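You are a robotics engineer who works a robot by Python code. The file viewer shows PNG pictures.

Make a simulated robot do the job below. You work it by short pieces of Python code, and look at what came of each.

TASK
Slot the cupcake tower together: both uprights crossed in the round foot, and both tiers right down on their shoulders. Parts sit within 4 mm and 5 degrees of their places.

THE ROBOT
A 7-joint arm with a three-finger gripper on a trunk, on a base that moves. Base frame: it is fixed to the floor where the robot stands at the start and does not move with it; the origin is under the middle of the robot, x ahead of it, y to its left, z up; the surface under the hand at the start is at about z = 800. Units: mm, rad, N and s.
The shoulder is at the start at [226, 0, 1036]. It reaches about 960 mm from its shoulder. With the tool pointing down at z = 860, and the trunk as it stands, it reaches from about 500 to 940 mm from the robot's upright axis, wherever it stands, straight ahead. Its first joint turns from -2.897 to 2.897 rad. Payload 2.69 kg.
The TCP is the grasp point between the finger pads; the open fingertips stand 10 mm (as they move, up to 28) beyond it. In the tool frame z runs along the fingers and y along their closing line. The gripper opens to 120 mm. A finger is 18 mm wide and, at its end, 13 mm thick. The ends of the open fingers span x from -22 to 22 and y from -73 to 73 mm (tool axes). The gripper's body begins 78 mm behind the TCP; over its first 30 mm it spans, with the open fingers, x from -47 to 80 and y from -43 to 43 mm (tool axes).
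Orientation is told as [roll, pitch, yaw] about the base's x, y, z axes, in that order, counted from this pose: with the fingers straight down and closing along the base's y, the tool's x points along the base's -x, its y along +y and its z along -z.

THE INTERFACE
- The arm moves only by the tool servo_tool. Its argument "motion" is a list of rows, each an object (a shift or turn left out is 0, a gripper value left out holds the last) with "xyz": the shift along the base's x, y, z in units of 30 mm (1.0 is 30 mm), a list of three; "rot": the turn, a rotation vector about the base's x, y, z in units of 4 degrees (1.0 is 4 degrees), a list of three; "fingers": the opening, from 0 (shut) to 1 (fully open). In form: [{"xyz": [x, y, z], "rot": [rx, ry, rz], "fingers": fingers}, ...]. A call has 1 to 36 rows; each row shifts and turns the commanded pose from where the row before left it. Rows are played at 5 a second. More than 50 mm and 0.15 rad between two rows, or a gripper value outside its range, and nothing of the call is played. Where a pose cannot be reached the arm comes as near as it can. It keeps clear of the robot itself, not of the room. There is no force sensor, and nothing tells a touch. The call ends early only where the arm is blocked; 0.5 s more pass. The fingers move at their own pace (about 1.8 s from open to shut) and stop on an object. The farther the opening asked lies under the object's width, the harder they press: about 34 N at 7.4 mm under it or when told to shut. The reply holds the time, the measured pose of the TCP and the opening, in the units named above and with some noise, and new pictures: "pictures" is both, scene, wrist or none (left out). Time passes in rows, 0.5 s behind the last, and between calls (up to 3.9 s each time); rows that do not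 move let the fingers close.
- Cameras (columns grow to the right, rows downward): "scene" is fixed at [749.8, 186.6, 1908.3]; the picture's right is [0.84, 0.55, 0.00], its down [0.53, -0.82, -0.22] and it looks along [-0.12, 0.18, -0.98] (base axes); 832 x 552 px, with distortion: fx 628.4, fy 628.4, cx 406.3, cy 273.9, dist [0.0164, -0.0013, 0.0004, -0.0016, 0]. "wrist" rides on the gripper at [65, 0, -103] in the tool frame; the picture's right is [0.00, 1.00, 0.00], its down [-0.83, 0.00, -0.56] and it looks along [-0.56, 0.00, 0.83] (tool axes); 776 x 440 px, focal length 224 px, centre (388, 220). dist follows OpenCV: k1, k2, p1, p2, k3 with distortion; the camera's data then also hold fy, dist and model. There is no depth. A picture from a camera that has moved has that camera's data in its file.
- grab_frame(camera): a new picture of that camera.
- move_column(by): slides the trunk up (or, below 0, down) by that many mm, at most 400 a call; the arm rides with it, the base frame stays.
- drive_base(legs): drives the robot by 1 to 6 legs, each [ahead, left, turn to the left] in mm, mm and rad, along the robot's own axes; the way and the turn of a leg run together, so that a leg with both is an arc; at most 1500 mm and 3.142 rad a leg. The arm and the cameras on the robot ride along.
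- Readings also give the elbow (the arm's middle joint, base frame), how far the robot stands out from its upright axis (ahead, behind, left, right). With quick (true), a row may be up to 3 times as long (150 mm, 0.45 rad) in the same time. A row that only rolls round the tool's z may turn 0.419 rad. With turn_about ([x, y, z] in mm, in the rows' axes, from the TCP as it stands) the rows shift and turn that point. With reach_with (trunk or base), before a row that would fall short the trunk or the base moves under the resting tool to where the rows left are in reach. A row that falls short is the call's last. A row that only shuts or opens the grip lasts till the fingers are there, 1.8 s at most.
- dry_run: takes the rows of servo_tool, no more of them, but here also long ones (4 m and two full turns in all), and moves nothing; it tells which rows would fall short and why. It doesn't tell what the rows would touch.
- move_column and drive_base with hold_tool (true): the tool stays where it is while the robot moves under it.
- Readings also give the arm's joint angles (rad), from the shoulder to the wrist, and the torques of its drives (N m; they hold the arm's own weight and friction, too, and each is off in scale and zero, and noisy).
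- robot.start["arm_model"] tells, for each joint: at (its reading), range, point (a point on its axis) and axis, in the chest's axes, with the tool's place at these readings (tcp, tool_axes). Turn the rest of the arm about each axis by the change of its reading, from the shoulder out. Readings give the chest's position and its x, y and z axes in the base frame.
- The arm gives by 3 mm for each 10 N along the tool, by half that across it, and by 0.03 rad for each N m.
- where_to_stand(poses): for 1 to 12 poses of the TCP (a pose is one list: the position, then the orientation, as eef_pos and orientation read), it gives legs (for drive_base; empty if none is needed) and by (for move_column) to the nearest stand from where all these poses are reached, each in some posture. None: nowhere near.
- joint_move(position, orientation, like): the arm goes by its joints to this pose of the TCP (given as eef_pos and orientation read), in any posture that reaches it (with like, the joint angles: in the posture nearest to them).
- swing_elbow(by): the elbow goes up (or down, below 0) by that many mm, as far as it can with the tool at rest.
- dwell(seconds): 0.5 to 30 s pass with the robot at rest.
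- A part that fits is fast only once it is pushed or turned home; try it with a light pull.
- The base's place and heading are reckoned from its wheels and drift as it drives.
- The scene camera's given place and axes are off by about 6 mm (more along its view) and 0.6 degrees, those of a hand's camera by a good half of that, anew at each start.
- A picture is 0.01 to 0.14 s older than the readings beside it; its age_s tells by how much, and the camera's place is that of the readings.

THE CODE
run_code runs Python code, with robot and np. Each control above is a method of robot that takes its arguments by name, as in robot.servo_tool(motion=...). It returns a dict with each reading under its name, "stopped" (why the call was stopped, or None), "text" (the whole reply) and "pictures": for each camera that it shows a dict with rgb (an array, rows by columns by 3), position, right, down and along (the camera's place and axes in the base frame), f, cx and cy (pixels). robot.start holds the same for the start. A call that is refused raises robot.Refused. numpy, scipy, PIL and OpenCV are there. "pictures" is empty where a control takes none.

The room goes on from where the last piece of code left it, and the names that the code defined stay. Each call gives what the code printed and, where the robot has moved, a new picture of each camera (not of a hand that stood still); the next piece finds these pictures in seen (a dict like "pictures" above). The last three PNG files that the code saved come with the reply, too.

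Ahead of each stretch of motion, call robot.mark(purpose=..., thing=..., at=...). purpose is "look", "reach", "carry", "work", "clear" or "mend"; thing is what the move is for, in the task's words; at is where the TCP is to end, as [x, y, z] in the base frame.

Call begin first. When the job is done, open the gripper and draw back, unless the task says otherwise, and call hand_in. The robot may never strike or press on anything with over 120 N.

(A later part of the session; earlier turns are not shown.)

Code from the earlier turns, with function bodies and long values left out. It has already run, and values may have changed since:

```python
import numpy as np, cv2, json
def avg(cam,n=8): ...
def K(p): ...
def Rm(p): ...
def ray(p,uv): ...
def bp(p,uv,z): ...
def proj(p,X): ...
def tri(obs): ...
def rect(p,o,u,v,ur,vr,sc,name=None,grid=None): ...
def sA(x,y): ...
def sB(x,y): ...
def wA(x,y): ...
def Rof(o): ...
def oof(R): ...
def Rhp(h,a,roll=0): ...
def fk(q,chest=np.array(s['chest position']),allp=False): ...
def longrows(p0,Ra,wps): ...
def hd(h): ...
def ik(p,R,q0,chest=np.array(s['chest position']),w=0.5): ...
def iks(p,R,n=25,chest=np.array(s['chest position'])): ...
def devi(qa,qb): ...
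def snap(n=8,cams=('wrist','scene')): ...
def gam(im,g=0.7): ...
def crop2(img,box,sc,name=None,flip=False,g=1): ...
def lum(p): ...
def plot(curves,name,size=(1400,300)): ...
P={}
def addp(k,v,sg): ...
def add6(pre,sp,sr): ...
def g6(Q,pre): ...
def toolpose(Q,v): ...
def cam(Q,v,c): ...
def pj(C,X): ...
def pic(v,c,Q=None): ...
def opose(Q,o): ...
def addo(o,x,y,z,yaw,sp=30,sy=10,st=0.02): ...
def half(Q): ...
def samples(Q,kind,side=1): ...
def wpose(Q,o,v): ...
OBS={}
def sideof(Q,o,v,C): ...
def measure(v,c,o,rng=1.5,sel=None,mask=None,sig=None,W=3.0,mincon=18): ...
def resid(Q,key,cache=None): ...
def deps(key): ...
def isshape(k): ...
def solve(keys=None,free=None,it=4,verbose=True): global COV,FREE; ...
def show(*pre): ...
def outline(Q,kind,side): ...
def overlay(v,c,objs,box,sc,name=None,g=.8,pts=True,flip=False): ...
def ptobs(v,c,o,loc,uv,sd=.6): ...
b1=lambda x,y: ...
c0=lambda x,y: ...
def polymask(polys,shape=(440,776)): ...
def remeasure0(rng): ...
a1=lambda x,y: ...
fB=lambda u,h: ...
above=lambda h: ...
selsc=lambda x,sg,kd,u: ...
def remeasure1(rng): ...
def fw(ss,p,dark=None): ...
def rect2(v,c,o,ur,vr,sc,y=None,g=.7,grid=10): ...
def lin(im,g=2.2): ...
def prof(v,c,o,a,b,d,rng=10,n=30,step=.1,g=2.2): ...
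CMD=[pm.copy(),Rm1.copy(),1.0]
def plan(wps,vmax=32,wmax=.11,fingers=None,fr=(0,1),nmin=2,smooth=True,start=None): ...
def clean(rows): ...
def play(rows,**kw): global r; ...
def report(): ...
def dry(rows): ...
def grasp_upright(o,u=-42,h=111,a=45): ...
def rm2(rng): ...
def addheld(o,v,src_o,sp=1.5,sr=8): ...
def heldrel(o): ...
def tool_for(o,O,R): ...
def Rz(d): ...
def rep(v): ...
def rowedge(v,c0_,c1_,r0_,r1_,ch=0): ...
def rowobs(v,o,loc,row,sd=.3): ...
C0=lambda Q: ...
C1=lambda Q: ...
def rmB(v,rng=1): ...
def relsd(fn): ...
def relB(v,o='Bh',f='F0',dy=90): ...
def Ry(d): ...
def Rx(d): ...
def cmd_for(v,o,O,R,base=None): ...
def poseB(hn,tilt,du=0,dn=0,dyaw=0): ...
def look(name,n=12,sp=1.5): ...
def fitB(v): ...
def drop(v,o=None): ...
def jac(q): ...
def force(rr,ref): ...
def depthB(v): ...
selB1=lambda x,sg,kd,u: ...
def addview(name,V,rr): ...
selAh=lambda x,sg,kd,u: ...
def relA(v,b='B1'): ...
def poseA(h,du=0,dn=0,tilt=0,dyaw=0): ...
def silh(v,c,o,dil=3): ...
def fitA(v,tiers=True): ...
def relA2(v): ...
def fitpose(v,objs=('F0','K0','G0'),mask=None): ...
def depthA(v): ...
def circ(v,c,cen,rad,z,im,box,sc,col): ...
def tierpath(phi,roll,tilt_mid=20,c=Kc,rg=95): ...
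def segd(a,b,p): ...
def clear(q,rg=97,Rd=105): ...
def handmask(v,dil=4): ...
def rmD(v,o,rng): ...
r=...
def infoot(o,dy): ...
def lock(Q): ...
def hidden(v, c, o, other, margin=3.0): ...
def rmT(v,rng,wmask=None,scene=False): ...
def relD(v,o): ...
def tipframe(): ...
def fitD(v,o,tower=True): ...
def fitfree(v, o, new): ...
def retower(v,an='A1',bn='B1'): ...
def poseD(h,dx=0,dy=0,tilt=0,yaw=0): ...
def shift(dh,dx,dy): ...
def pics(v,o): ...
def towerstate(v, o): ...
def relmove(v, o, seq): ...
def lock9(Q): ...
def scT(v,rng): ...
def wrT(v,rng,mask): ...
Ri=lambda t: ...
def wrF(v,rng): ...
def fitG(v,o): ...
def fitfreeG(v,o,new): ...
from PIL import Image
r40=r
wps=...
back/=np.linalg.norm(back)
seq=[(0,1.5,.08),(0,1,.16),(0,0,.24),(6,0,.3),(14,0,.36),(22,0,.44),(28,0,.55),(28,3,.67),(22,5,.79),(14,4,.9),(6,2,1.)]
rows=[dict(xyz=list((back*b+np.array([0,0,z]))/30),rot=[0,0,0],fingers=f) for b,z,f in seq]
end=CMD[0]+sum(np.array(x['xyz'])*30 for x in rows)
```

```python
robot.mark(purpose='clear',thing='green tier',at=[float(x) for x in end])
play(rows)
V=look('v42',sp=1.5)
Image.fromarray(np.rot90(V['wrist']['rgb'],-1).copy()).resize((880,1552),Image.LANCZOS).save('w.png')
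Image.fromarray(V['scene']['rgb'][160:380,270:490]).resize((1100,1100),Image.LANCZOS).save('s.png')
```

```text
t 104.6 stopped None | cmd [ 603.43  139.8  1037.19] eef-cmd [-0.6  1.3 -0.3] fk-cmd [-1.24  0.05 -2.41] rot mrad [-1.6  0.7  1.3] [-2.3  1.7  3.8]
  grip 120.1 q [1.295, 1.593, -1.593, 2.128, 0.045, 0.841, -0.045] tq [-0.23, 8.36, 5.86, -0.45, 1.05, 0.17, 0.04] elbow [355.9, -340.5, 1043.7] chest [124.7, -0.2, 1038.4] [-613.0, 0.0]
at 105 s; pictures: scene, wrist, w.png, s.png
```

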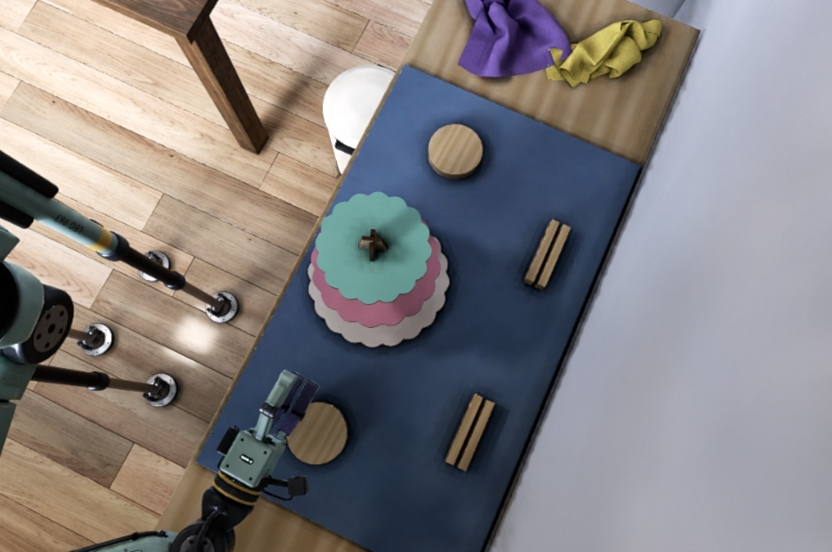

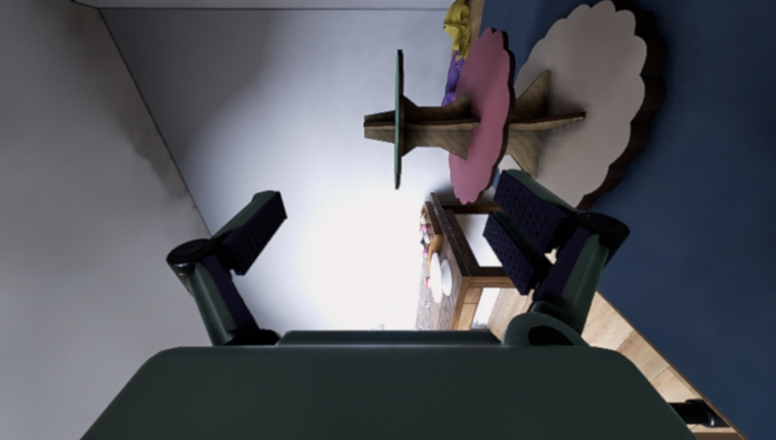

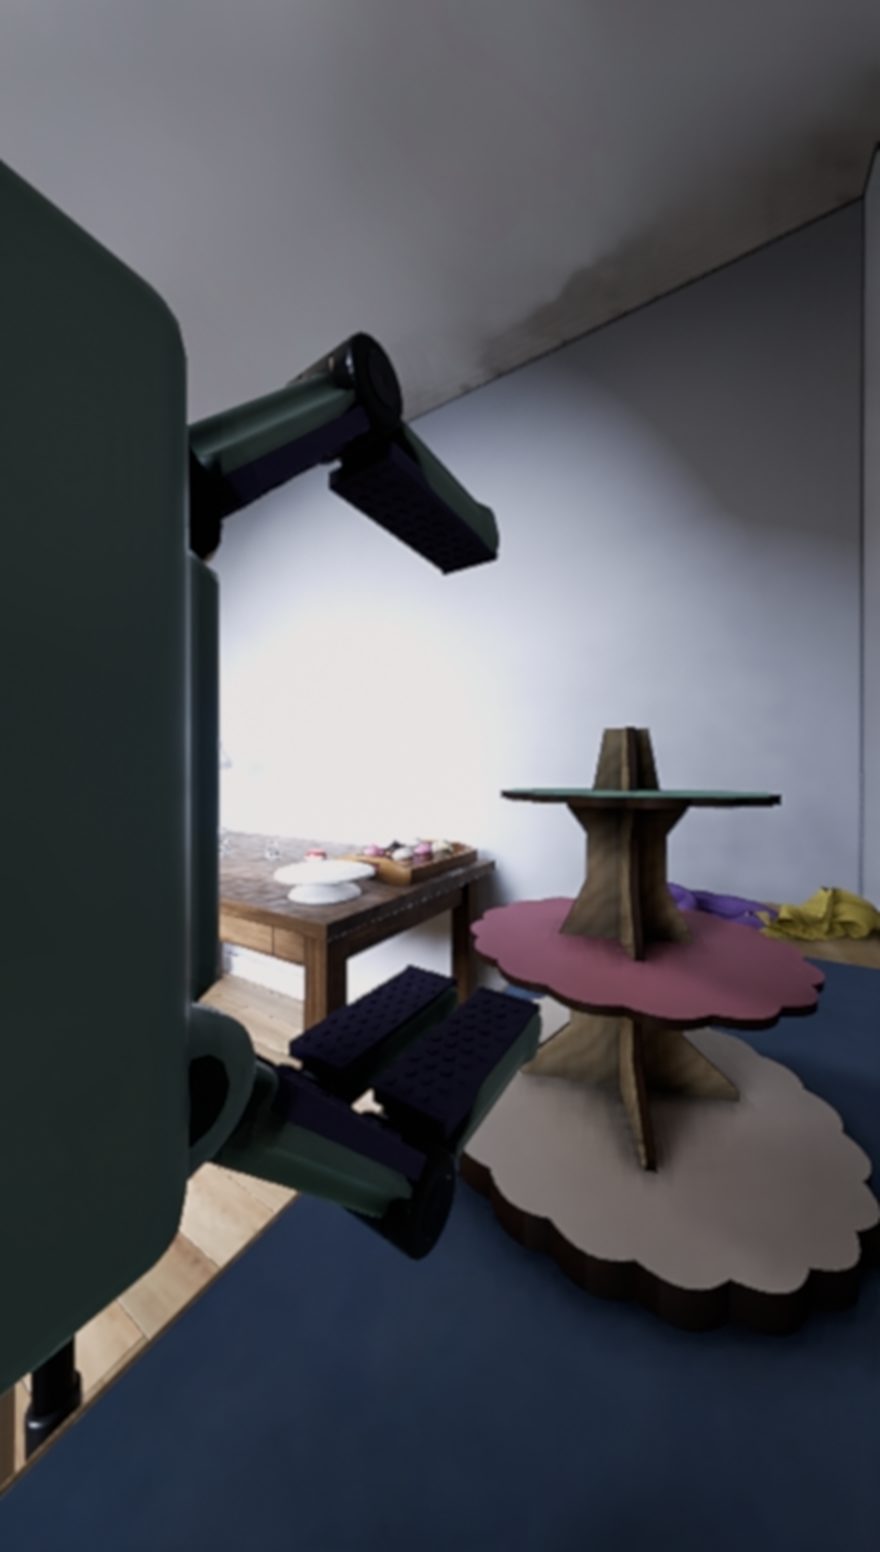

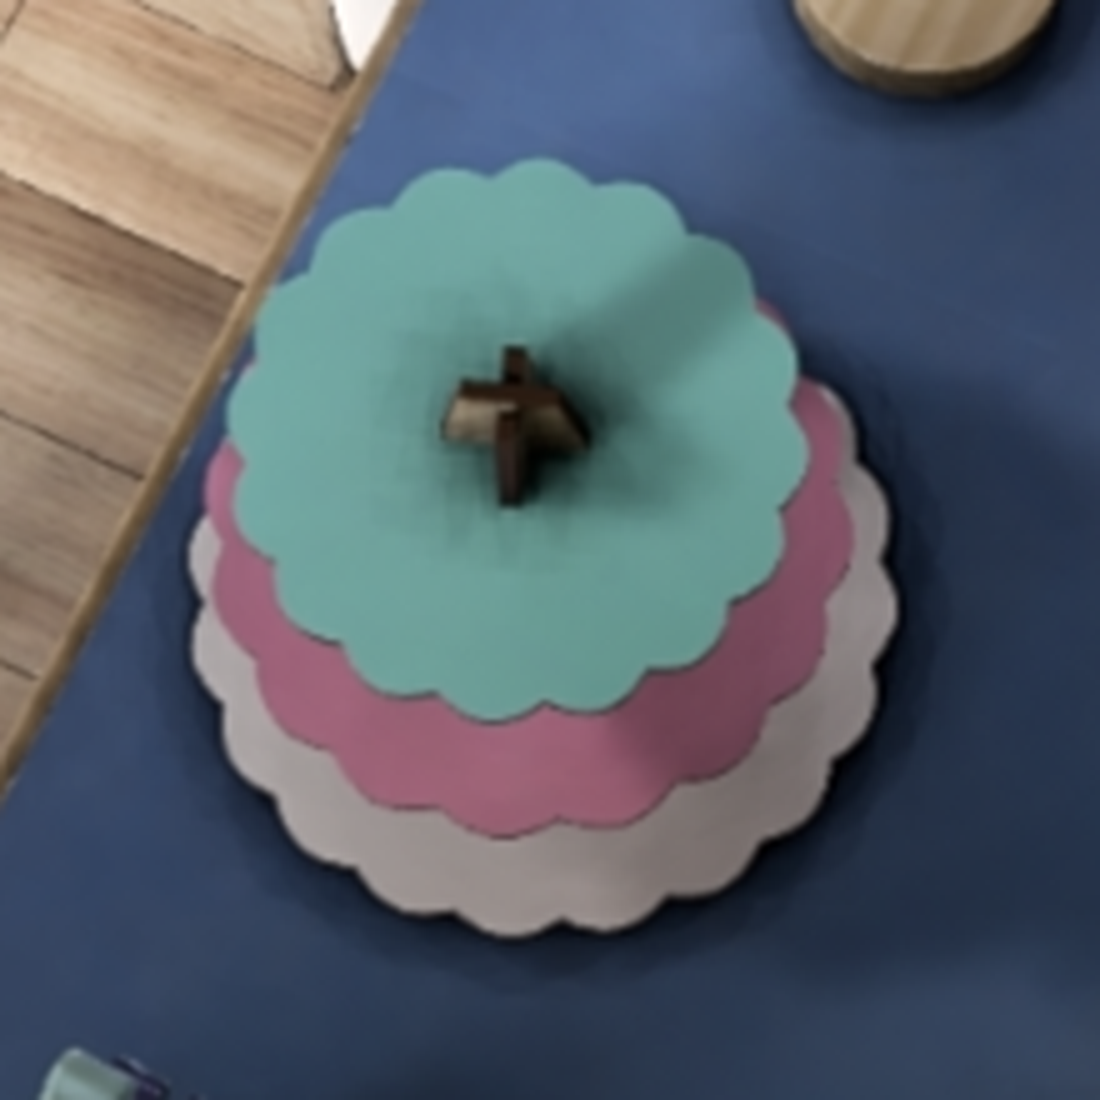

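```python
v='v42'
addo('G1',P['F0.x'],P['F0.y'],P['F0.z']+200,P['F0.yaw'],sp=3,sy=2,st=.5)
mk=np.zeros((440,776),bool);mk[165:,470:640]=True;mk[185:,150:300]=True;mk[325:]=True
for rng in(3,1.5,1):
    m=mk|silh(v,'wrist','A1',3)|silh(v,'wrist','B1',3)
    measure(v,'wrist','F0',rng,mask=m|silh(v,'wrist','K1',3),mincon=14,sel=lambda x,sg,kd,u:kd==0)
    measure(v,'wrist','K1',rng,mask=m,mincon=14,sel=lambda x,sg,kd,u:kd==0)
    solve(verbose=False,it=2,free=[v+'_'],keys=[k for k in OBS if k[0]==v and k[2]!='G1'])
for rng in(3,1.5,1):
    measure(v,'scene','G1',rng,sel=lambda x,sg,kd,u:kd==0,W=2.2)
    measure(v,'wrist','G1',rng,mask=m,mincon=14,sel=lambda x,sg,kd,u:kd==0)
    solve(verbose=False,it=3,free=['G1.'],keys=[k for k in OBS if k[0]==v and k[2]=='G1'])
rep(v)
for o in('F0','B1','A1','K1','G1'):
    O,R=opose(P,o);F_,_=opose(P,'F0');print(o,(O-F_).round(2),'tilt',np.degrees(np.arccos(R[2,2])).round(2),'yaw',round(P[o+'.yaw'],2))
Image.fromarray(np.rot90(overlay(v,'wrist',['F0','A1','B1','K1','G1'],(350,0,680,220),5,g=.7,pts=False),-1).copy()).save('a.png')
Image.fromarray(overlay(v,'scene',['F0','K1','G1'],(295,180,465,355),6,g=.9,pts=False)).save('b.png')
s0=robot.start['pictures']['scene']['rgb'];Image.fromarray(np.vstack([s0,V['scene']['rgb']])).save('c.png')
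```

```text
('v42', 'wrist', 'F0') 35 0.06
('v42', 'wrist', 'K1') 47 0.1
('v42', 'scene', 'G1') 80 0.11
('v42', 'wrist', 'G1') 48 0.27
F0 [0. 0. 0.] tilt 0.02 yaw 28.15
B1 [ -0.23   0.38 -12.59] tilt 0.05 yaw 118.04
A1 [ -0.38  -0.11 -12.41] tilt 0.12 yaw 28.22
K1 [-0.53  0.19 99.63] tilt 0.06 yaw 28.45
G1 [  0.27   0.24 199.65] tilt 0.7 yaw 28.55
at 105 s; pictures: a.png, b.png, c.png
```

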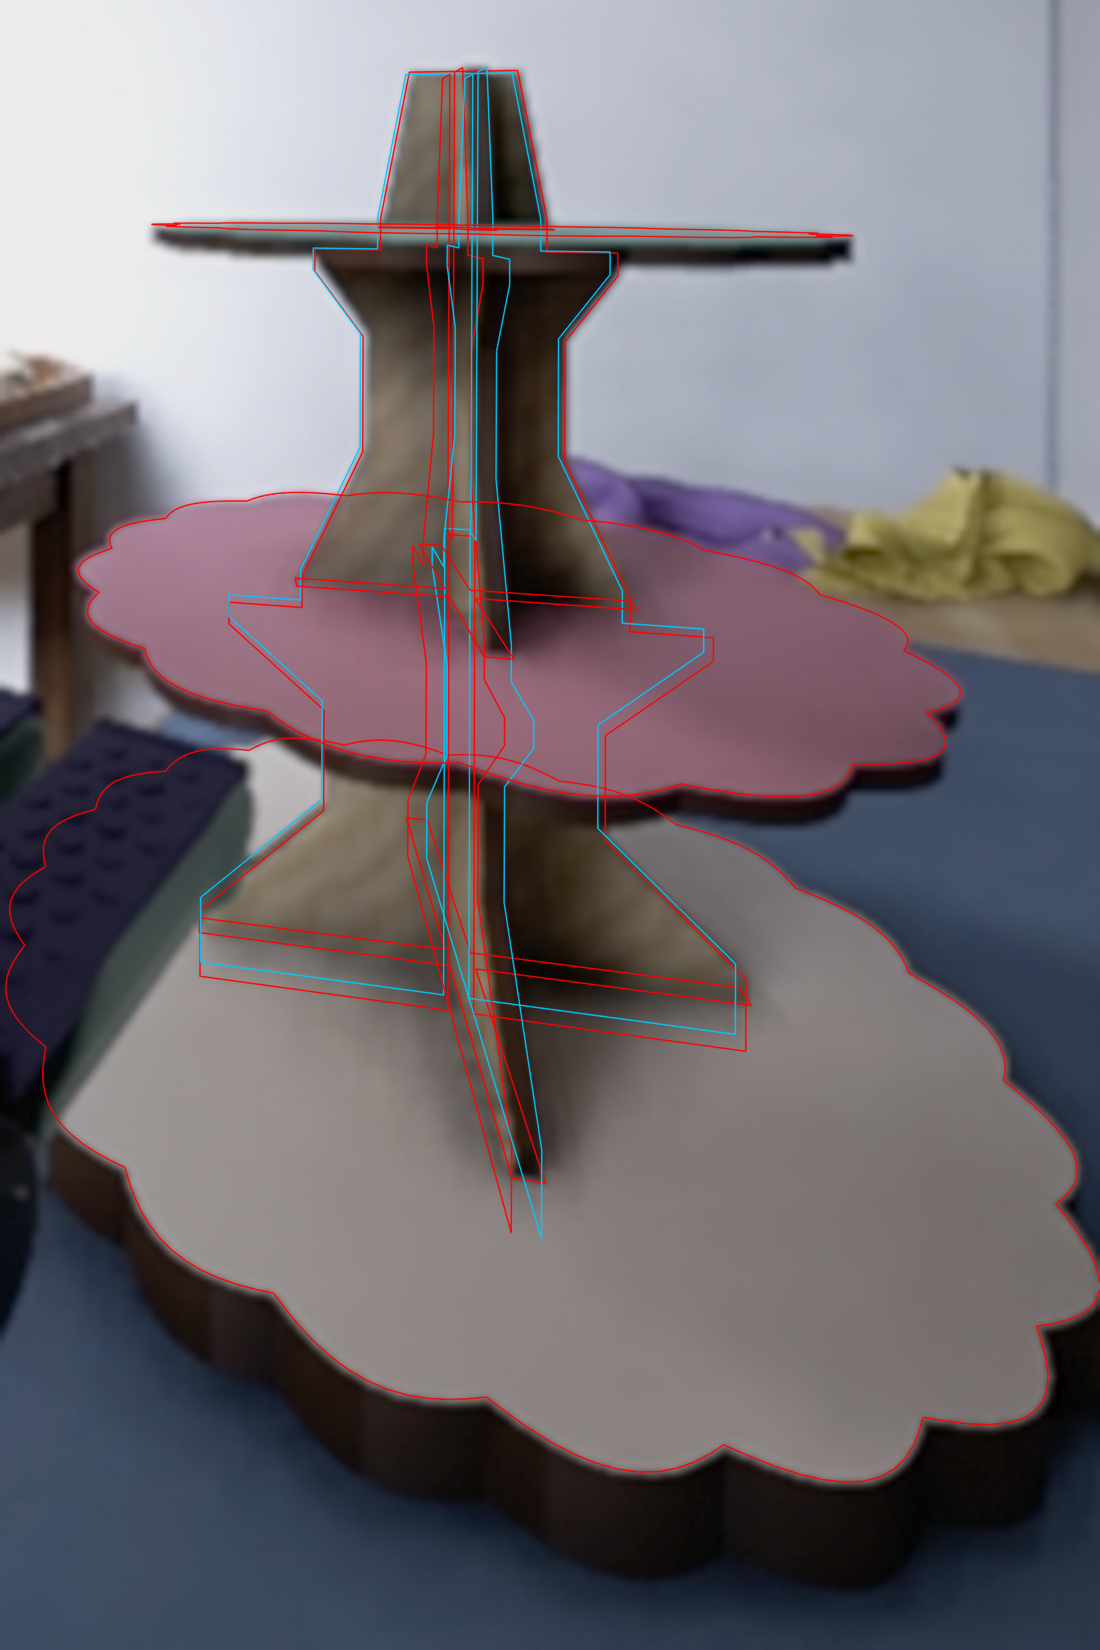

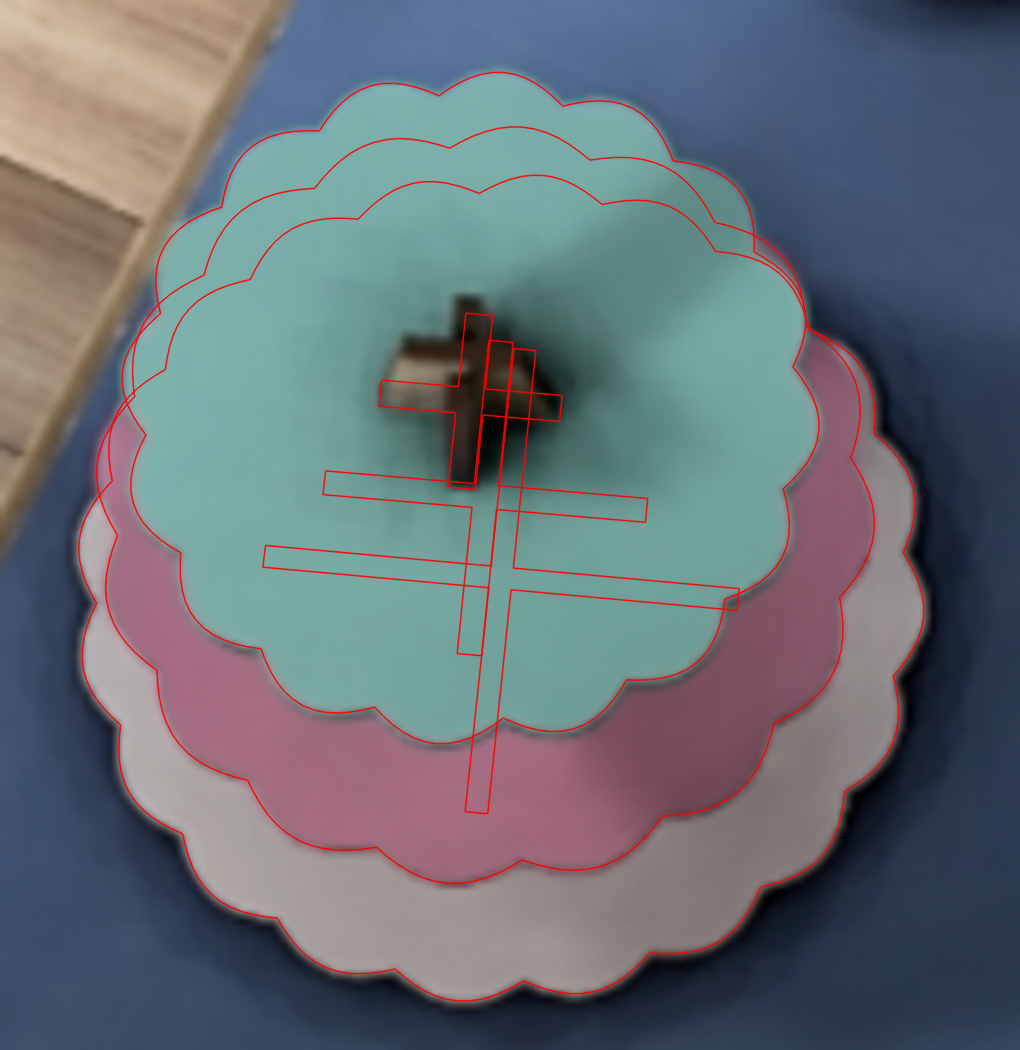

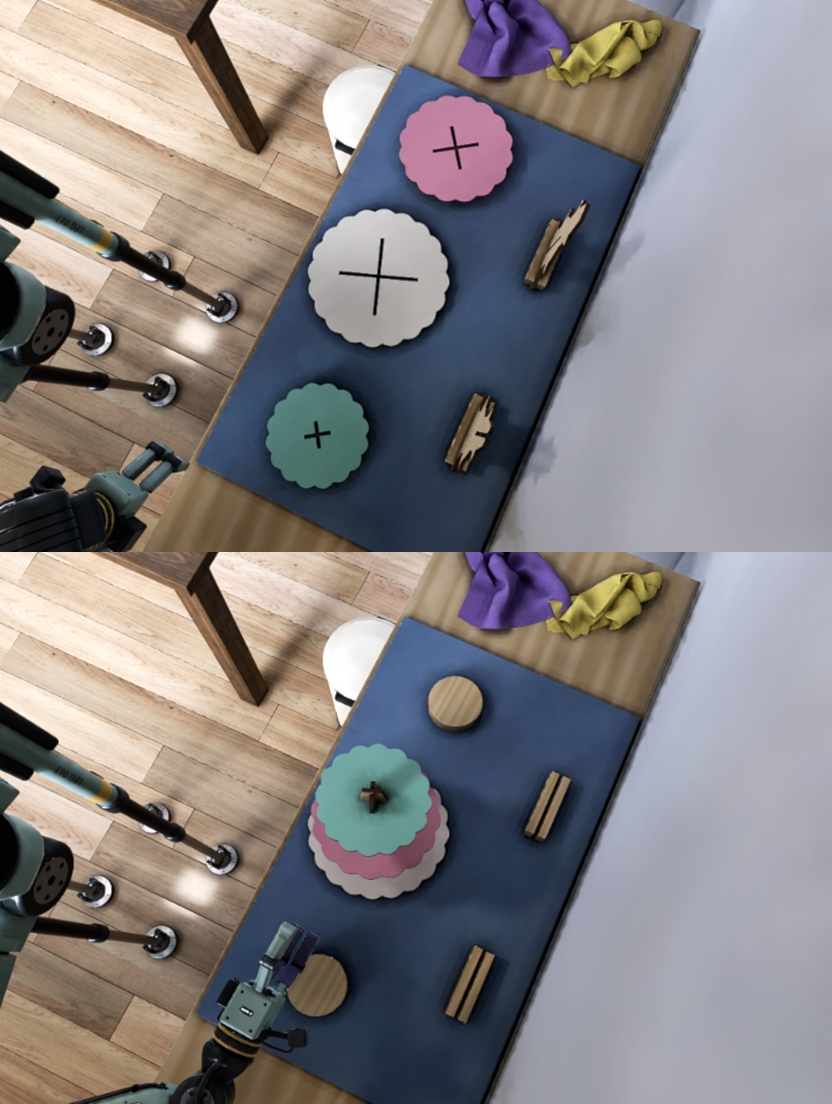

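Request:
hand_in()

```text
Handed in.
```

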